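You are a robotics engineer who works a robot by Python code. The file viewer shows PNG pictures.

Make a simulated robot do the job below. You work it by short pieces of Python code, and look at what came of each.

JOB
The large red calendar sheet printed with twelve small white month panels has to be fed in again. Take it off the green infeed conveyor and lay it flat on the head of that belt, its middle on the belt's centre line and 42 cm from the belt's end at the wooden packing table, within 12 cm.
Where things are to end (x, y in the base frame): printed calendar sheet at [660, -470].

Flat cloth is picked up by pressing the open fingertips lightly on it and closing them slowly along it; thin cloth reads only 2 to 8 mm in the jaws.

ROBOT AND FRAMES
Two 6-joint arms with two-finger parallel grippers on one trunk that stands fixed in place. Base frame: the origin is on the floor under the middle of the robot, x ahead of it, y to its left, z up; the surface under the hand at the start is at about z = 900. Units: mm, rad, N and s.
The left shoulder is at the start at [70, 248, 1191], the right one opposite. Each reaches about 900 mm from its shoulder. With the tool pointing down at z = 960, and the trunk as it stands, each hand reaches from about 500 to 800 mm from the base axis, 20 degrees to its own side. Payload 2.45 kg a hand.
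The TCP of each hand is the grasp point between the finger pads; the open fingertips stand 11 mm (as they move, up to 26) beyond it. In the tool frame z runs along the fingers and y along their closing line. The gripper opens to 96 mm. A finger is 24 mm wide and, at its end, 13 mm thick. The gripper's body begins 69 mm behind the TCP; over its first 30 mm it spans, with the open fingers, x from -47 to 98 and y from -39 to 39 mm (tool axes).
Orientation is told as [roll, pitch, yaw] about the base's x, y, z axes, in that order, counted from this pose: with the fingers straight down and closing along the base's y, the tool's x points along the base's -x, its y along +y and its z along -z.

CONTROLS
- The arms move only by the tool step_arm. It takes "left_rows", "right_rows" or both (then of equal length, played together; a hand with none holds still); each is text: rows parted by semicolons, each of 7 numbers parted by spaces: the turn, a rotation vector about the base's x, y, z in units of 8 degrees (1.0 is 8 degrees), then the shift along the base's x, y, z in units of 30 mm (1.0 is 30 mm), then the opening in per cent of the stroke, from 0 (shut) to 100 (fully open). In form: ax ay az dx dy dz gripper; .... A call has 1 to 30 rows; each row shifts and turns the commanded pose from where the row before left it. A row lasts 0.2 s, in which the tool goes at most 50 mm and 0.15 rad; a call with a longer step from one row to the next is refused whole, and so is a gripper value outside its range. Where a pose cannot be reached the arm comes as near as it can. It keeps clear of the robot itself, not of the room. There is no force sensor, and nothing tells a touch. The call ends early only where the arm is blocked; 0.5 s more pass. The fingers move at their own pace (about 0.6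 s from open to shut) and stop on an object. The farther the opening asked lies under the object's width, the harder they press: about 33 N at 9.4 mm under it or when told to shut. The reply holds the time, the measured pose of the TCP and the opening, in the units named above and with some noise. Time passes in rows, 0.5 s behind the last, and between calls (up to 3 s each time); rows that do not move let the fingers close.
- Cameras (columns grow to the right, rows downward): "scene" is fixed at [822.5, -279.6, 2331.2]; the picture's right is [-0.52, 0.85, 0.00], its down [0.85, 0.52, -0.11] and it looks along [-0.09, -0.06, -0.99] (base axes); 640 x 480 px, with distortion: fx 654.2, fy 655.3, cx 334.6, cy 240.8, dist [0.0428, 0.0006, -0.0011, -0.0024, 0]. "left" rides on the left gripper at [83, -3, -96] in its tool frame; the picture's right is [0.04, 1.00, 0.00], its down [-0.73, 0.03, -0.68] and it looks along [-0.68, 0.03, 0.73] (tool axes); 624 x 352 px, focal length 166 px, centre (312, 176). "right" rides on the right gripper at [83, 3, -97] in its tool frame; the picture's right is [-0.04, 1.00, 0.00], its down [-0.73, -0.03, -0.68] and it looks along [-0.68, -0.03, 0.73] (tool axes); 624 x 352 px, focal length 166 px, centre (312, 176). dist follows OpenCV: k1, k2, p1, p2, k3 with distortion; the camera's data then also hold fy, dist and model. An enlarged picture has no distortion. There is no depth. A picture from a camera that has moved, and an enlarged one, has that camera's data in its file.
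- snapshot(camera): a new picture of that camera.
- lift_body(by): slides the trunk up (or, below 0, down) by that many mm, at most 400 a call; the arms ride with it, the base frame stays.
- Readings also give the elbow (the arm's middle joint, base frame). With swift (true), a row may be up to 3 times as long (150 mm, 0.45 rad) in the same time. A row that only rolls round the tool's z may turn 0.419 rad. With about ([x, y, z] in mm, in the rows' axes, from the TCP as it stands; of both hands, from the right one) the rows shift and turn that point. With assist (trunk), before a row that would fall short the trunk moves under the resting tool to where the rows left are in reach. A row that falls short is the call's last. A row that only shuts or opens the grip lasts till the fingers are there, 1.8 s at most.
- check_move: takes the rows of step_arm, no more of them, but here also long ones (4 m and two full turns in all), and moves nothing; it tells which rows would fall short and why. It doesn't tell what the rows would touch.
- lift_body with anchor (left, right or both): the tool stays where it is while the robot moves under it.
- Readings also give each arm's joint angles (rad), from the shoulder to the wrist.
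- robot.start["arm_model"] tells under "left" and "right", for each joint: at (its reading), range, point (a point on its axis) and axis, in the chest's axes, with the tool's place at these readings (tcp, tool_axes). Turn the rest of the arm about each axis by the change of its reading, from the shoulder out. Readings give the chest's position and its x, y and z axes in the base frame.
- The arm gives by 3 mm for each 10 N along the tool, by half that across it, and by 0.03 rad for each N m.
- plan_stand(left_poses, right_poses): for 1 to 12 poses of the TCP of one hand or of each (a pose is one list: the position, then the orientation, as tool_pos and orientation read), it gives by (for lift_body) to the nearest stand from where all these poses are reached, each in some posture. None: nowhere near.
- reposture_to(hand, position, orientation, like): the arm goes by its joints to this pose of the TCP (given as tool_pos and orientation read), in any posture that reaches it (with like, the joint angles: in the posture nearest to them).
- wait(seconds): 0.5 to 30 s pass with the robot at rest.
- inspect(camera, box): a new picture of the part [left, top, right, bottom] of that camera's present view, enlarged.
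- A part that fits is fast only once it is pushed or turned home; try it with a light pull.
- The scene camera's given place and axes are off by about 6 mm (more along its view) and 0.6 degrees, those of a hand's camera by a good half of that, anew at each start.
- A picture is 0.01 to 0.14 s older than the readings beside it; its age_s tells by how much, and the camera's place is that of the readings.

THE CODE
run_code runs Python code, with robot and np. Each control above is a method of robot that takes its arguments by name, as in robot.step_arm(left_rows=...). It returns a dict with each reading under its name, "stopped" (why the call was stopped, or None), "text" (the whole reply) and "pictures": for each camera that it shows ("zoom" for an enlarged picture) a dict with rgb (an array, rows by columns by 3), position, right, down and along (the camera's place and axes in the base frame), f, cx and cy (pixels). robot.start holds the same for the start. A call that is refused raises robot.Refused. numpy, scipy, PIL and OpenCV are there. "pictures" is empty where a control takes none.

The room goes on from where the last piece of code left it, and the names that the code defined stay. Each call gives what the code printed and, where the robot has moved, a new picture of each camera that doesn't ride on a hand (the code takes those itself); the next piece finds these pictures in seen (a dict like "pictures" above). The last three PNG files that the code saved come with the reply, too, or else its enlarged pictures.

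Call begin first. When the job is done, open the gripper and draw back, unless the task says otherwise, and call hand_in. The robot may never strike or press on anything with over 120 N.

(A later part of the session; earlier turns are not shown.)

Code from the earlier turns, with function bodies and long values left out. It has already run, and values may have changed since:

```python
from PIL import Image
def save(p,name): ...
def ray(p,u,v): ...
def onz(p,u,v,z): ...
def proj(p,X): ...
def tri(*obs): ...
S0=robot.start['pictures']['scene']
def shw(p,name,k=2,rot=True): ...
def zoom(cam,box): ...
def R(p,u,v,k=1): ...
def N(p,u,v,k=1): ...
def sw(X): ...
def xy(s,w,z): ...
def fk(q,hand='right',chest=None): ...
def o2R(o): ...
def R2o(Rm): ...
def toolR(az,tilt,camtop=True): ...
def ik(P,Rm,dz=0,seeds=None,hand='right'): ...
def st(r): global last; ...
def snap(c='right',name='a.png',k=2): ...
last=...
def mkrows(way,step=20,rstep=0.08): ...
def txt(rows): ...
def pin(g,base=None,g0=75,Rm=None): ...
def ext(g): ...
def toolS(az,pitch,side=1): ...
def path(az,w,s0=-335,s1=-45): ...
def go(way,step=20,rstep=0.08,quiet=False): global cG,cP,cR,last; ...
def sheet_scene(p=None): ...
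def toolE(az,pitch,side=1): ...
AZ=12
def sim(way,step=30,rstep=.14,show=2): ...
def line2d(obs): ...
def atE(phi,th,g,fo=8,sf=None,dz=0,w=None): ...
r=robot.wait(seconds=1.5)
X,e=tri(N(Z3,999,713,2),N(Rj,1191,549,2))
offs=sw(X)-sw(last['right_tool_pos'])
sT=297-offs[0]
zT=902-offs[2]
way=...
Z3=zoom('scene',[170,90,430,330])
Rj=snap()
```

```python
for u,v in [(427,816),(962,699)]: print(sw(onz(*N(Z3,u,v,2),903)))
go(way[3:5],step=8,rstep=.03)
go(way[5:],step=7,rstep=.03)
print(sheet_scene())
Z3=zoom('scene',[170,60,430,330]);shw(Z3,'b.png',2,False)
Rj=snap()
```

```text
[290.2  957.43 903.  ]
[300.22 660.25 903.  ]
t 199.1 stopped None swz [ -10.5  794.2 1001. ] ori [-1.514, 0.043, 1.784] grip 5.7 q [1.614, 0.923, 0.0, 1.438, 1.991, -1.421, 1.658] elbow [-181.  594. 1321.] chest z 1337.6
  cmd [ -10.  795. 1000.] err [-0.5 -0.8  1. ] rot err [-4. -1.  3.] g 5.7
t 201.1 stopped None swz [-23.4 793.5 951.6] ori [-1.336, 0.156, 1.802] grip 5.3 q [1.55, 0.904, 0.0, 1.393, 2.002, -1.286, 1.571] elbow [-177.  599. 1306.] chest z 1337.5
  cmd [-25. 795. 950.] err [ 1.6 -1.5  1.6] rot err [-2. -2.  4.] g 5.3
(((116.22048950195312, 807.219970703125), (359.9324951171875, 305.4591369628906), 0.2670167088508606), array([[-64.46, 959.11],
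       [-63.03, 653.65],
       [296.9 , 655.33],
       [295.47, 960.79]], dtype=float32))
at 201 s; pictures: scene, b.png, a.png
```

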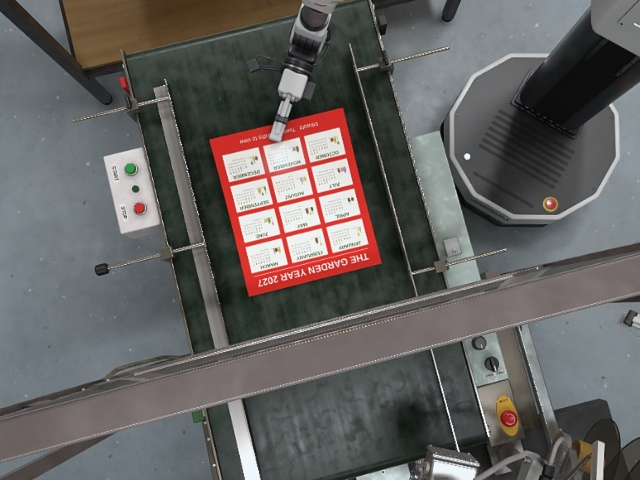

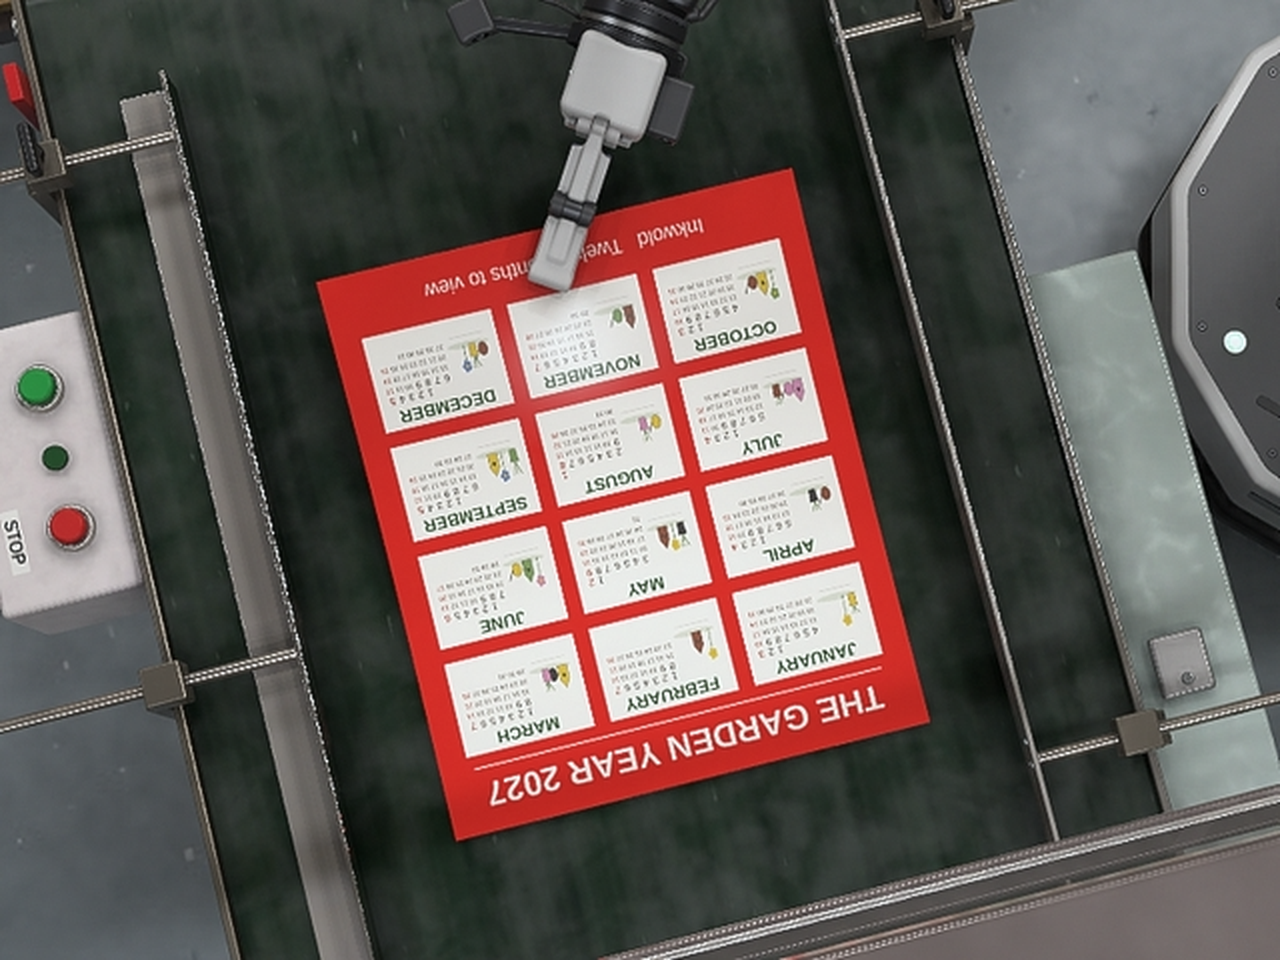

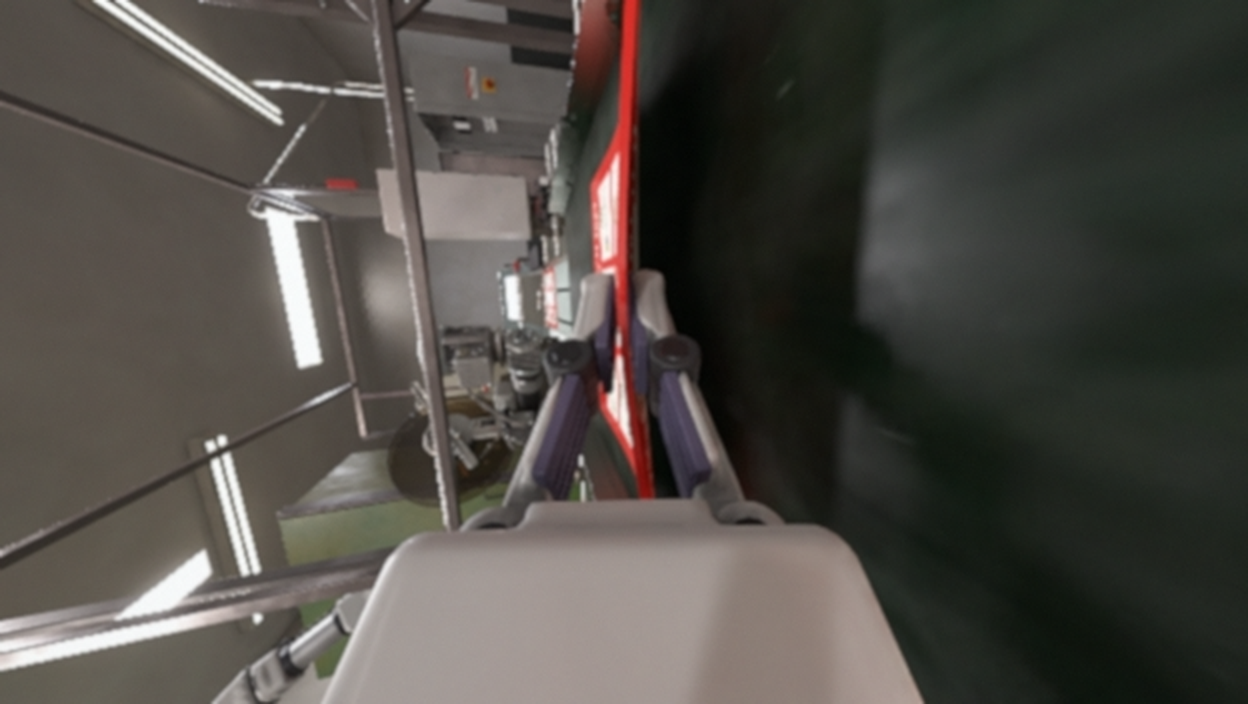

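```python
go([(xy(-25,795,947),toolE(AZ,19),16,2),(xy(-27,795,938),toolE(AZ,22),25,3)])
go([(xy(-85,795,938),toolE(AZ,22),25)],step=5)
print(sheet_scene())
Z3=zoom('scene',[170,60,430,330]);shw(Z3,'b.png',2,False)
Rj=snap()
```

```text
t 202.5 stopped None swz [-26.6 794.4 940.1] ori [-1.244, 0.206, 1.821] grip 24.1 q [1.576, 0.911, 0.0, 1.414, 1.998, -1.18, 1.501] elbow [-177.  595. 1309.] chest z 1337.6
  cmd [-27. 795. 938.] err [ 0.4 -0.6  2.1] rot err [ 3. -0.  6.] g 24.1
t 205.4 stopped None swz [-85.5 793.7 940. ] ori [-1.242, 0.206, 1.821] grip 24.1 q [1.559, 1.025, 0.0, 1.365, 1.869, -1.197, 1.553] elbow [-222.  588. 1305.] chest z 1337.5
  cmd [-85. 795. 938.] err [-0.5 -1.3  2. ] rot err [ 4. -2.  6.] g 24.1
(((120.14595031738281, 806.412353515625), (352.3436584472656, 299.1480407714844), 0.12273655831813812), array([[-56.35, 955.61],
       [-55.71, 656.46],
       [296.64, 657.22],
       [296.  , 956.36]], dtype=float32))
at 205 s; pictures: scene, b.png, a.png
```

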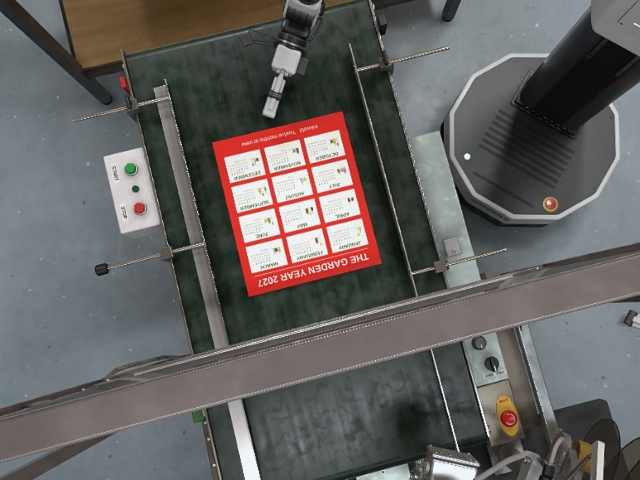

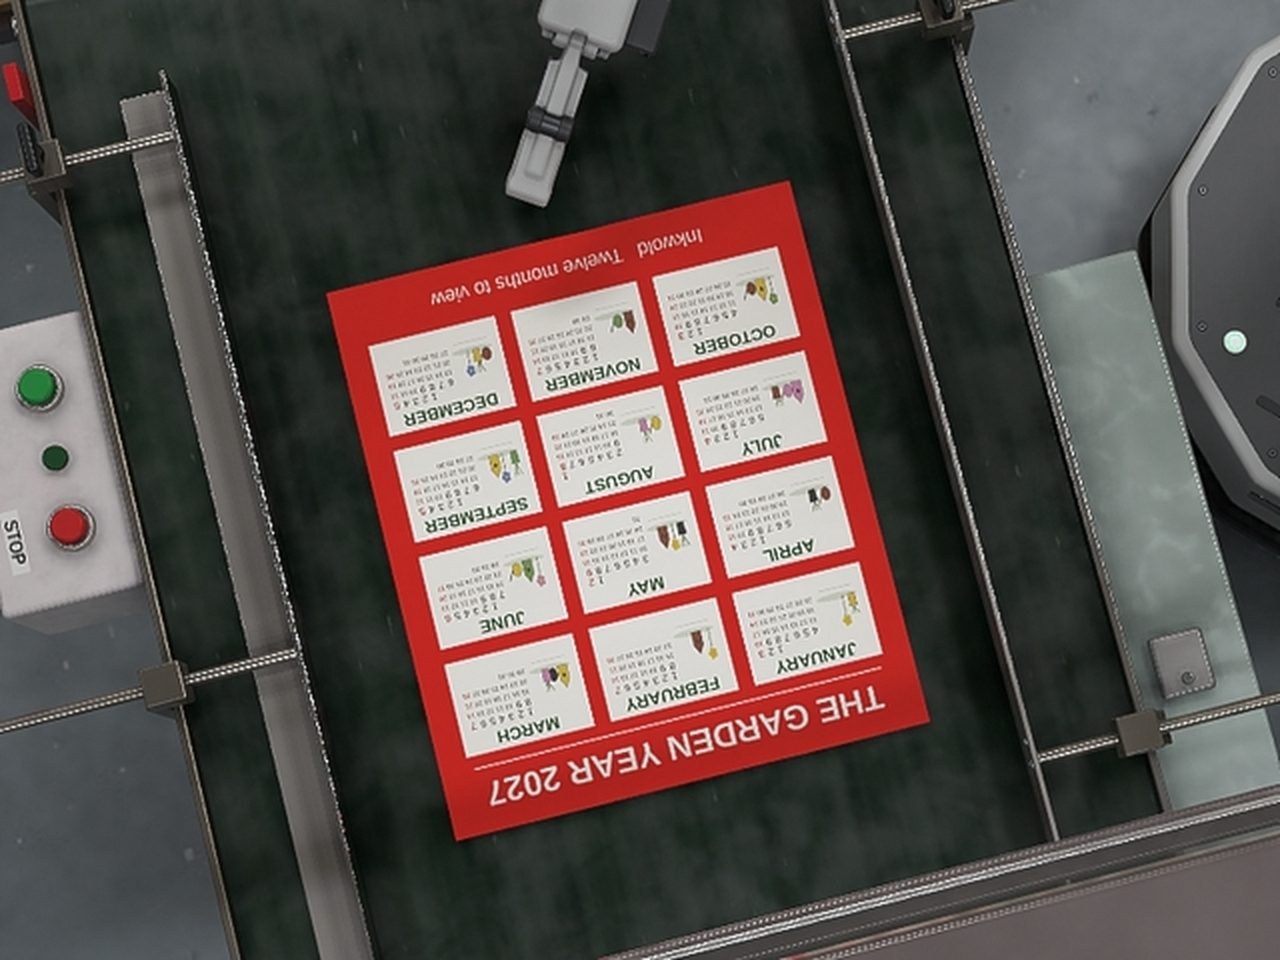

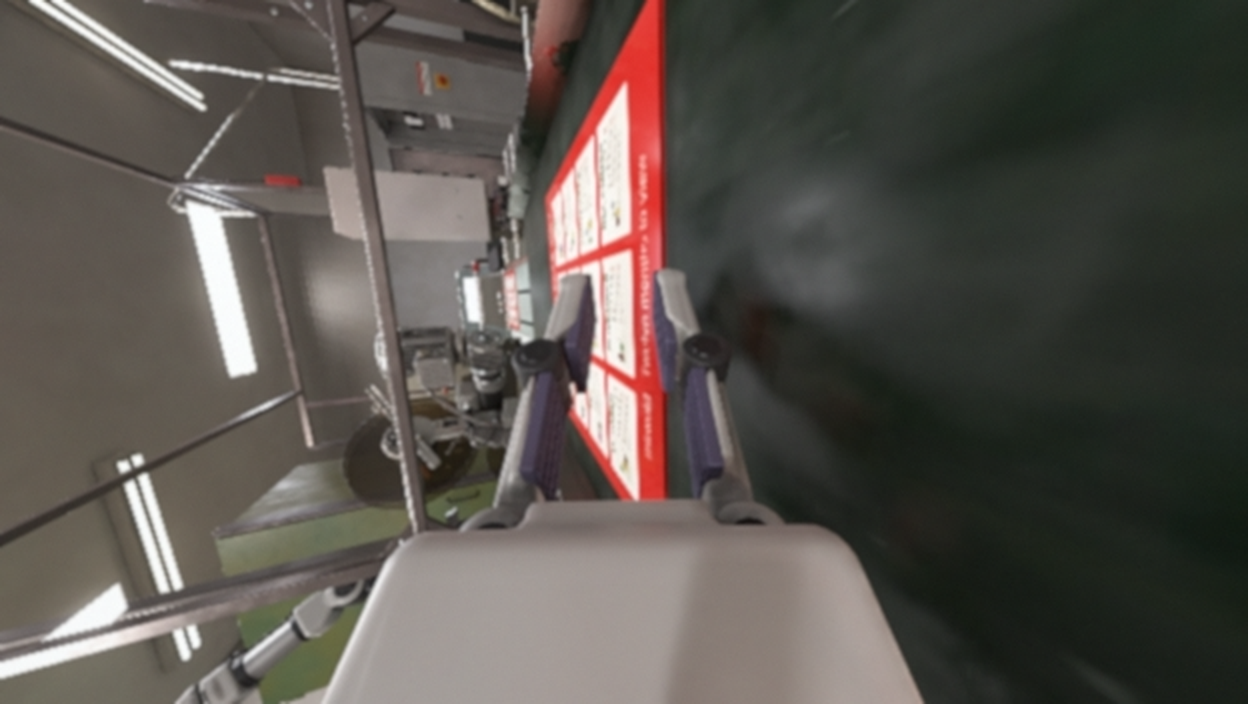

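```python
way=[(xy(-95,805,990),toolE(AZ,16),40),(xy(-85,810,1130),toolE(AZ,-8),100)]
rows,_=mkrows(way,step=15,rstep=.06);t=robot.check_move(right_rows=txt(rows))['text'];print(t)
assert 'every row' in t
go(way,step=15,rstep=.06)
r=robot.wait(seconds=2);st(r)
S1=robot.snapshot(camera='scene')['pictures']['scene']
rc,box=sheet_scene(S1);print(rc,'centre xy',xy(rc[0][0],rc[0][1],0)[:2])
print('belt end s',sw(onz(S1,150,50,895))[0])
Image.fromarray(np.hstack([S0['rgb'],S1['rgb']])).save('a.png')
Rj=snap(name='b.png')
```

```text
right hand would fall short: row 14 (row 14: the arm can't take that pose from this posture; short by 12.0 mm and 0.035 rad; the last pose is in reach with the trunk moved by -650.0 mm; with assist the robot looks for a place from which the rows are in reach)
Traceback (most recent call last):
  File "code59", line 4, in <module>
    assert 'every row' in t
           ^^^^^^^^^^^^^^^^
AssertionError
at 205 s; pictures: scene
```

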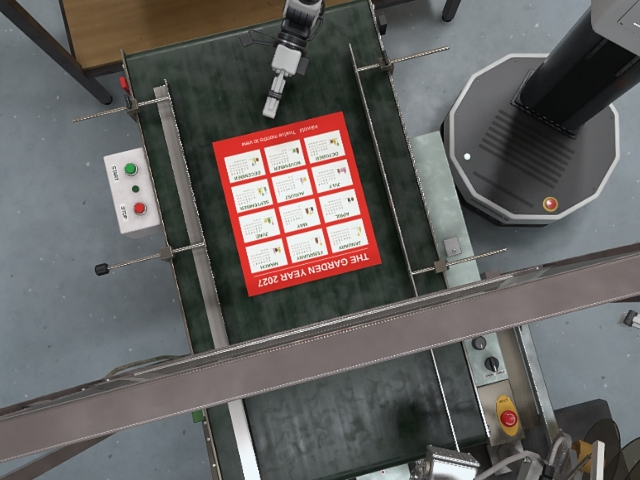

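```python
way=[(xy(-95,805,990),toolE(AZ,14),40),(xy(-95,812,1145),toolE(AZ,-24),100)]
rows,_=mkrows(way,step=15,rstep=.06);t=robot.check_move(right_rows=txt(rows))['text'];print(t)
assert 'every row' in t
go(way,step=15,rstep=.06)
r=robot.wait(seconds=2);st(r)
S1=robot.snapshot(camera='scene')['pictures']['scene']
rc,box=sheet_scene(S1);print(rc,'centre xy',xy(rc[0][0],rc[0][1],0)[:2])
print('belt end s',sw(onz(S1,150,50,895))[0])
Image.fromarray(np.hstack([S0['rgb'],S1['rgb']])).save('a.png')
Rj=snap(name='b.png')
```

```text
every row is in reach
t 209.0 stopped None swz [ -95.9  811.7 1144.8] ori [-1.927, -0.223, 1.822] grip 95.8 q [1.977, 1.285, 0.0, 1.475, 1.693, -1.51, 1.967] elbow [-307.  555. 1354.] chest z 1340.2
  cmd [ -95.  812. 1145.] err [-0.9 -0.3 -0.2] rot err [-4. -1.  1.] g 95.8
t 211.0 stopped None swz [ -95.2  811.9 1145.2] ori [-1.929, -0.222, 1.822] grip 95.8 q [1.974, 1.281, 0.0, 1.473, 1.696, -1.513, 1.969] elbow [-309.  553. 1352.] chest z 1340.3
((120.14595031738281, 806.412353515625), (352.3436584472656, 299.1480407714844), 0.12273655831813812) centre xy [ 659.95 -478.75]
belt end s -298.5130909948849
at 211 s; pictures: scene, a.png, b.png
```

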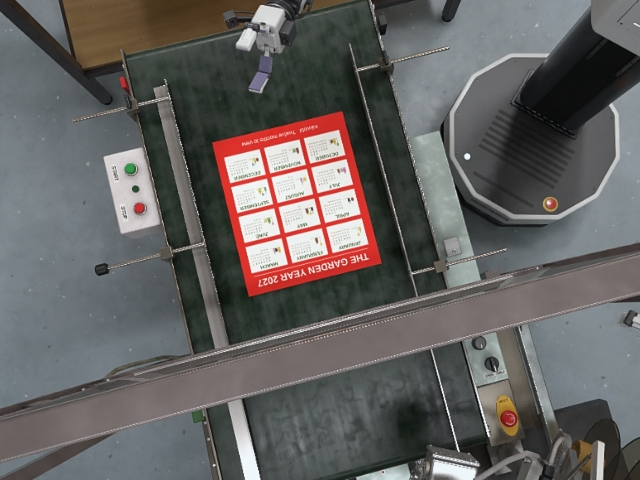

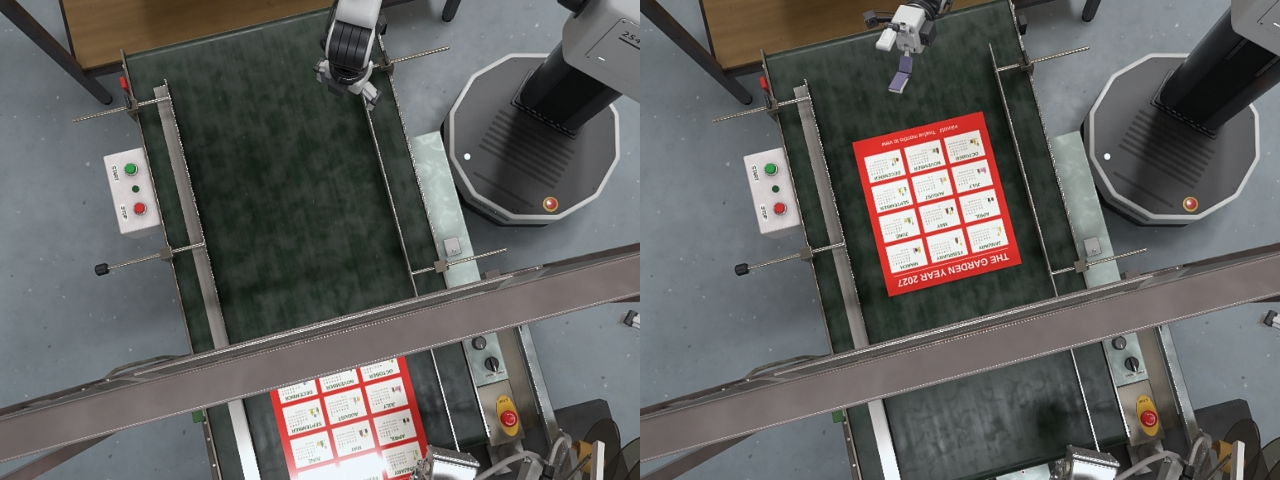

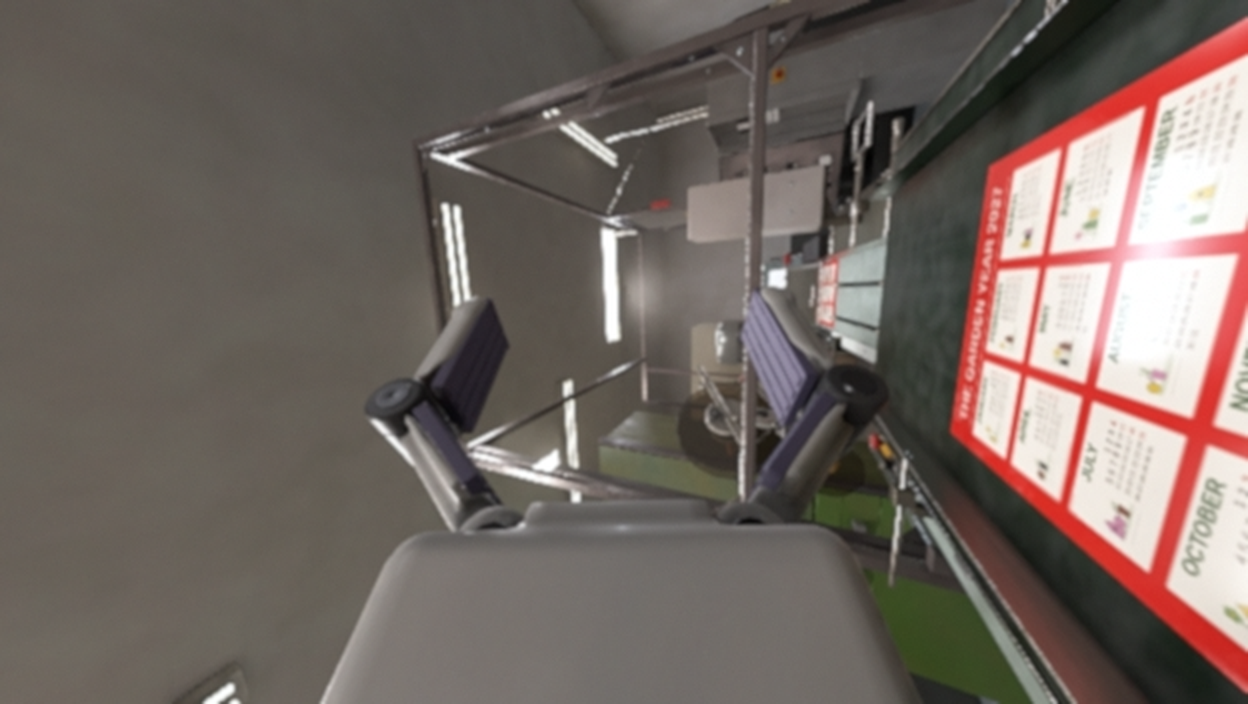

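Request:
hand_in()

```text
Handed in.
```

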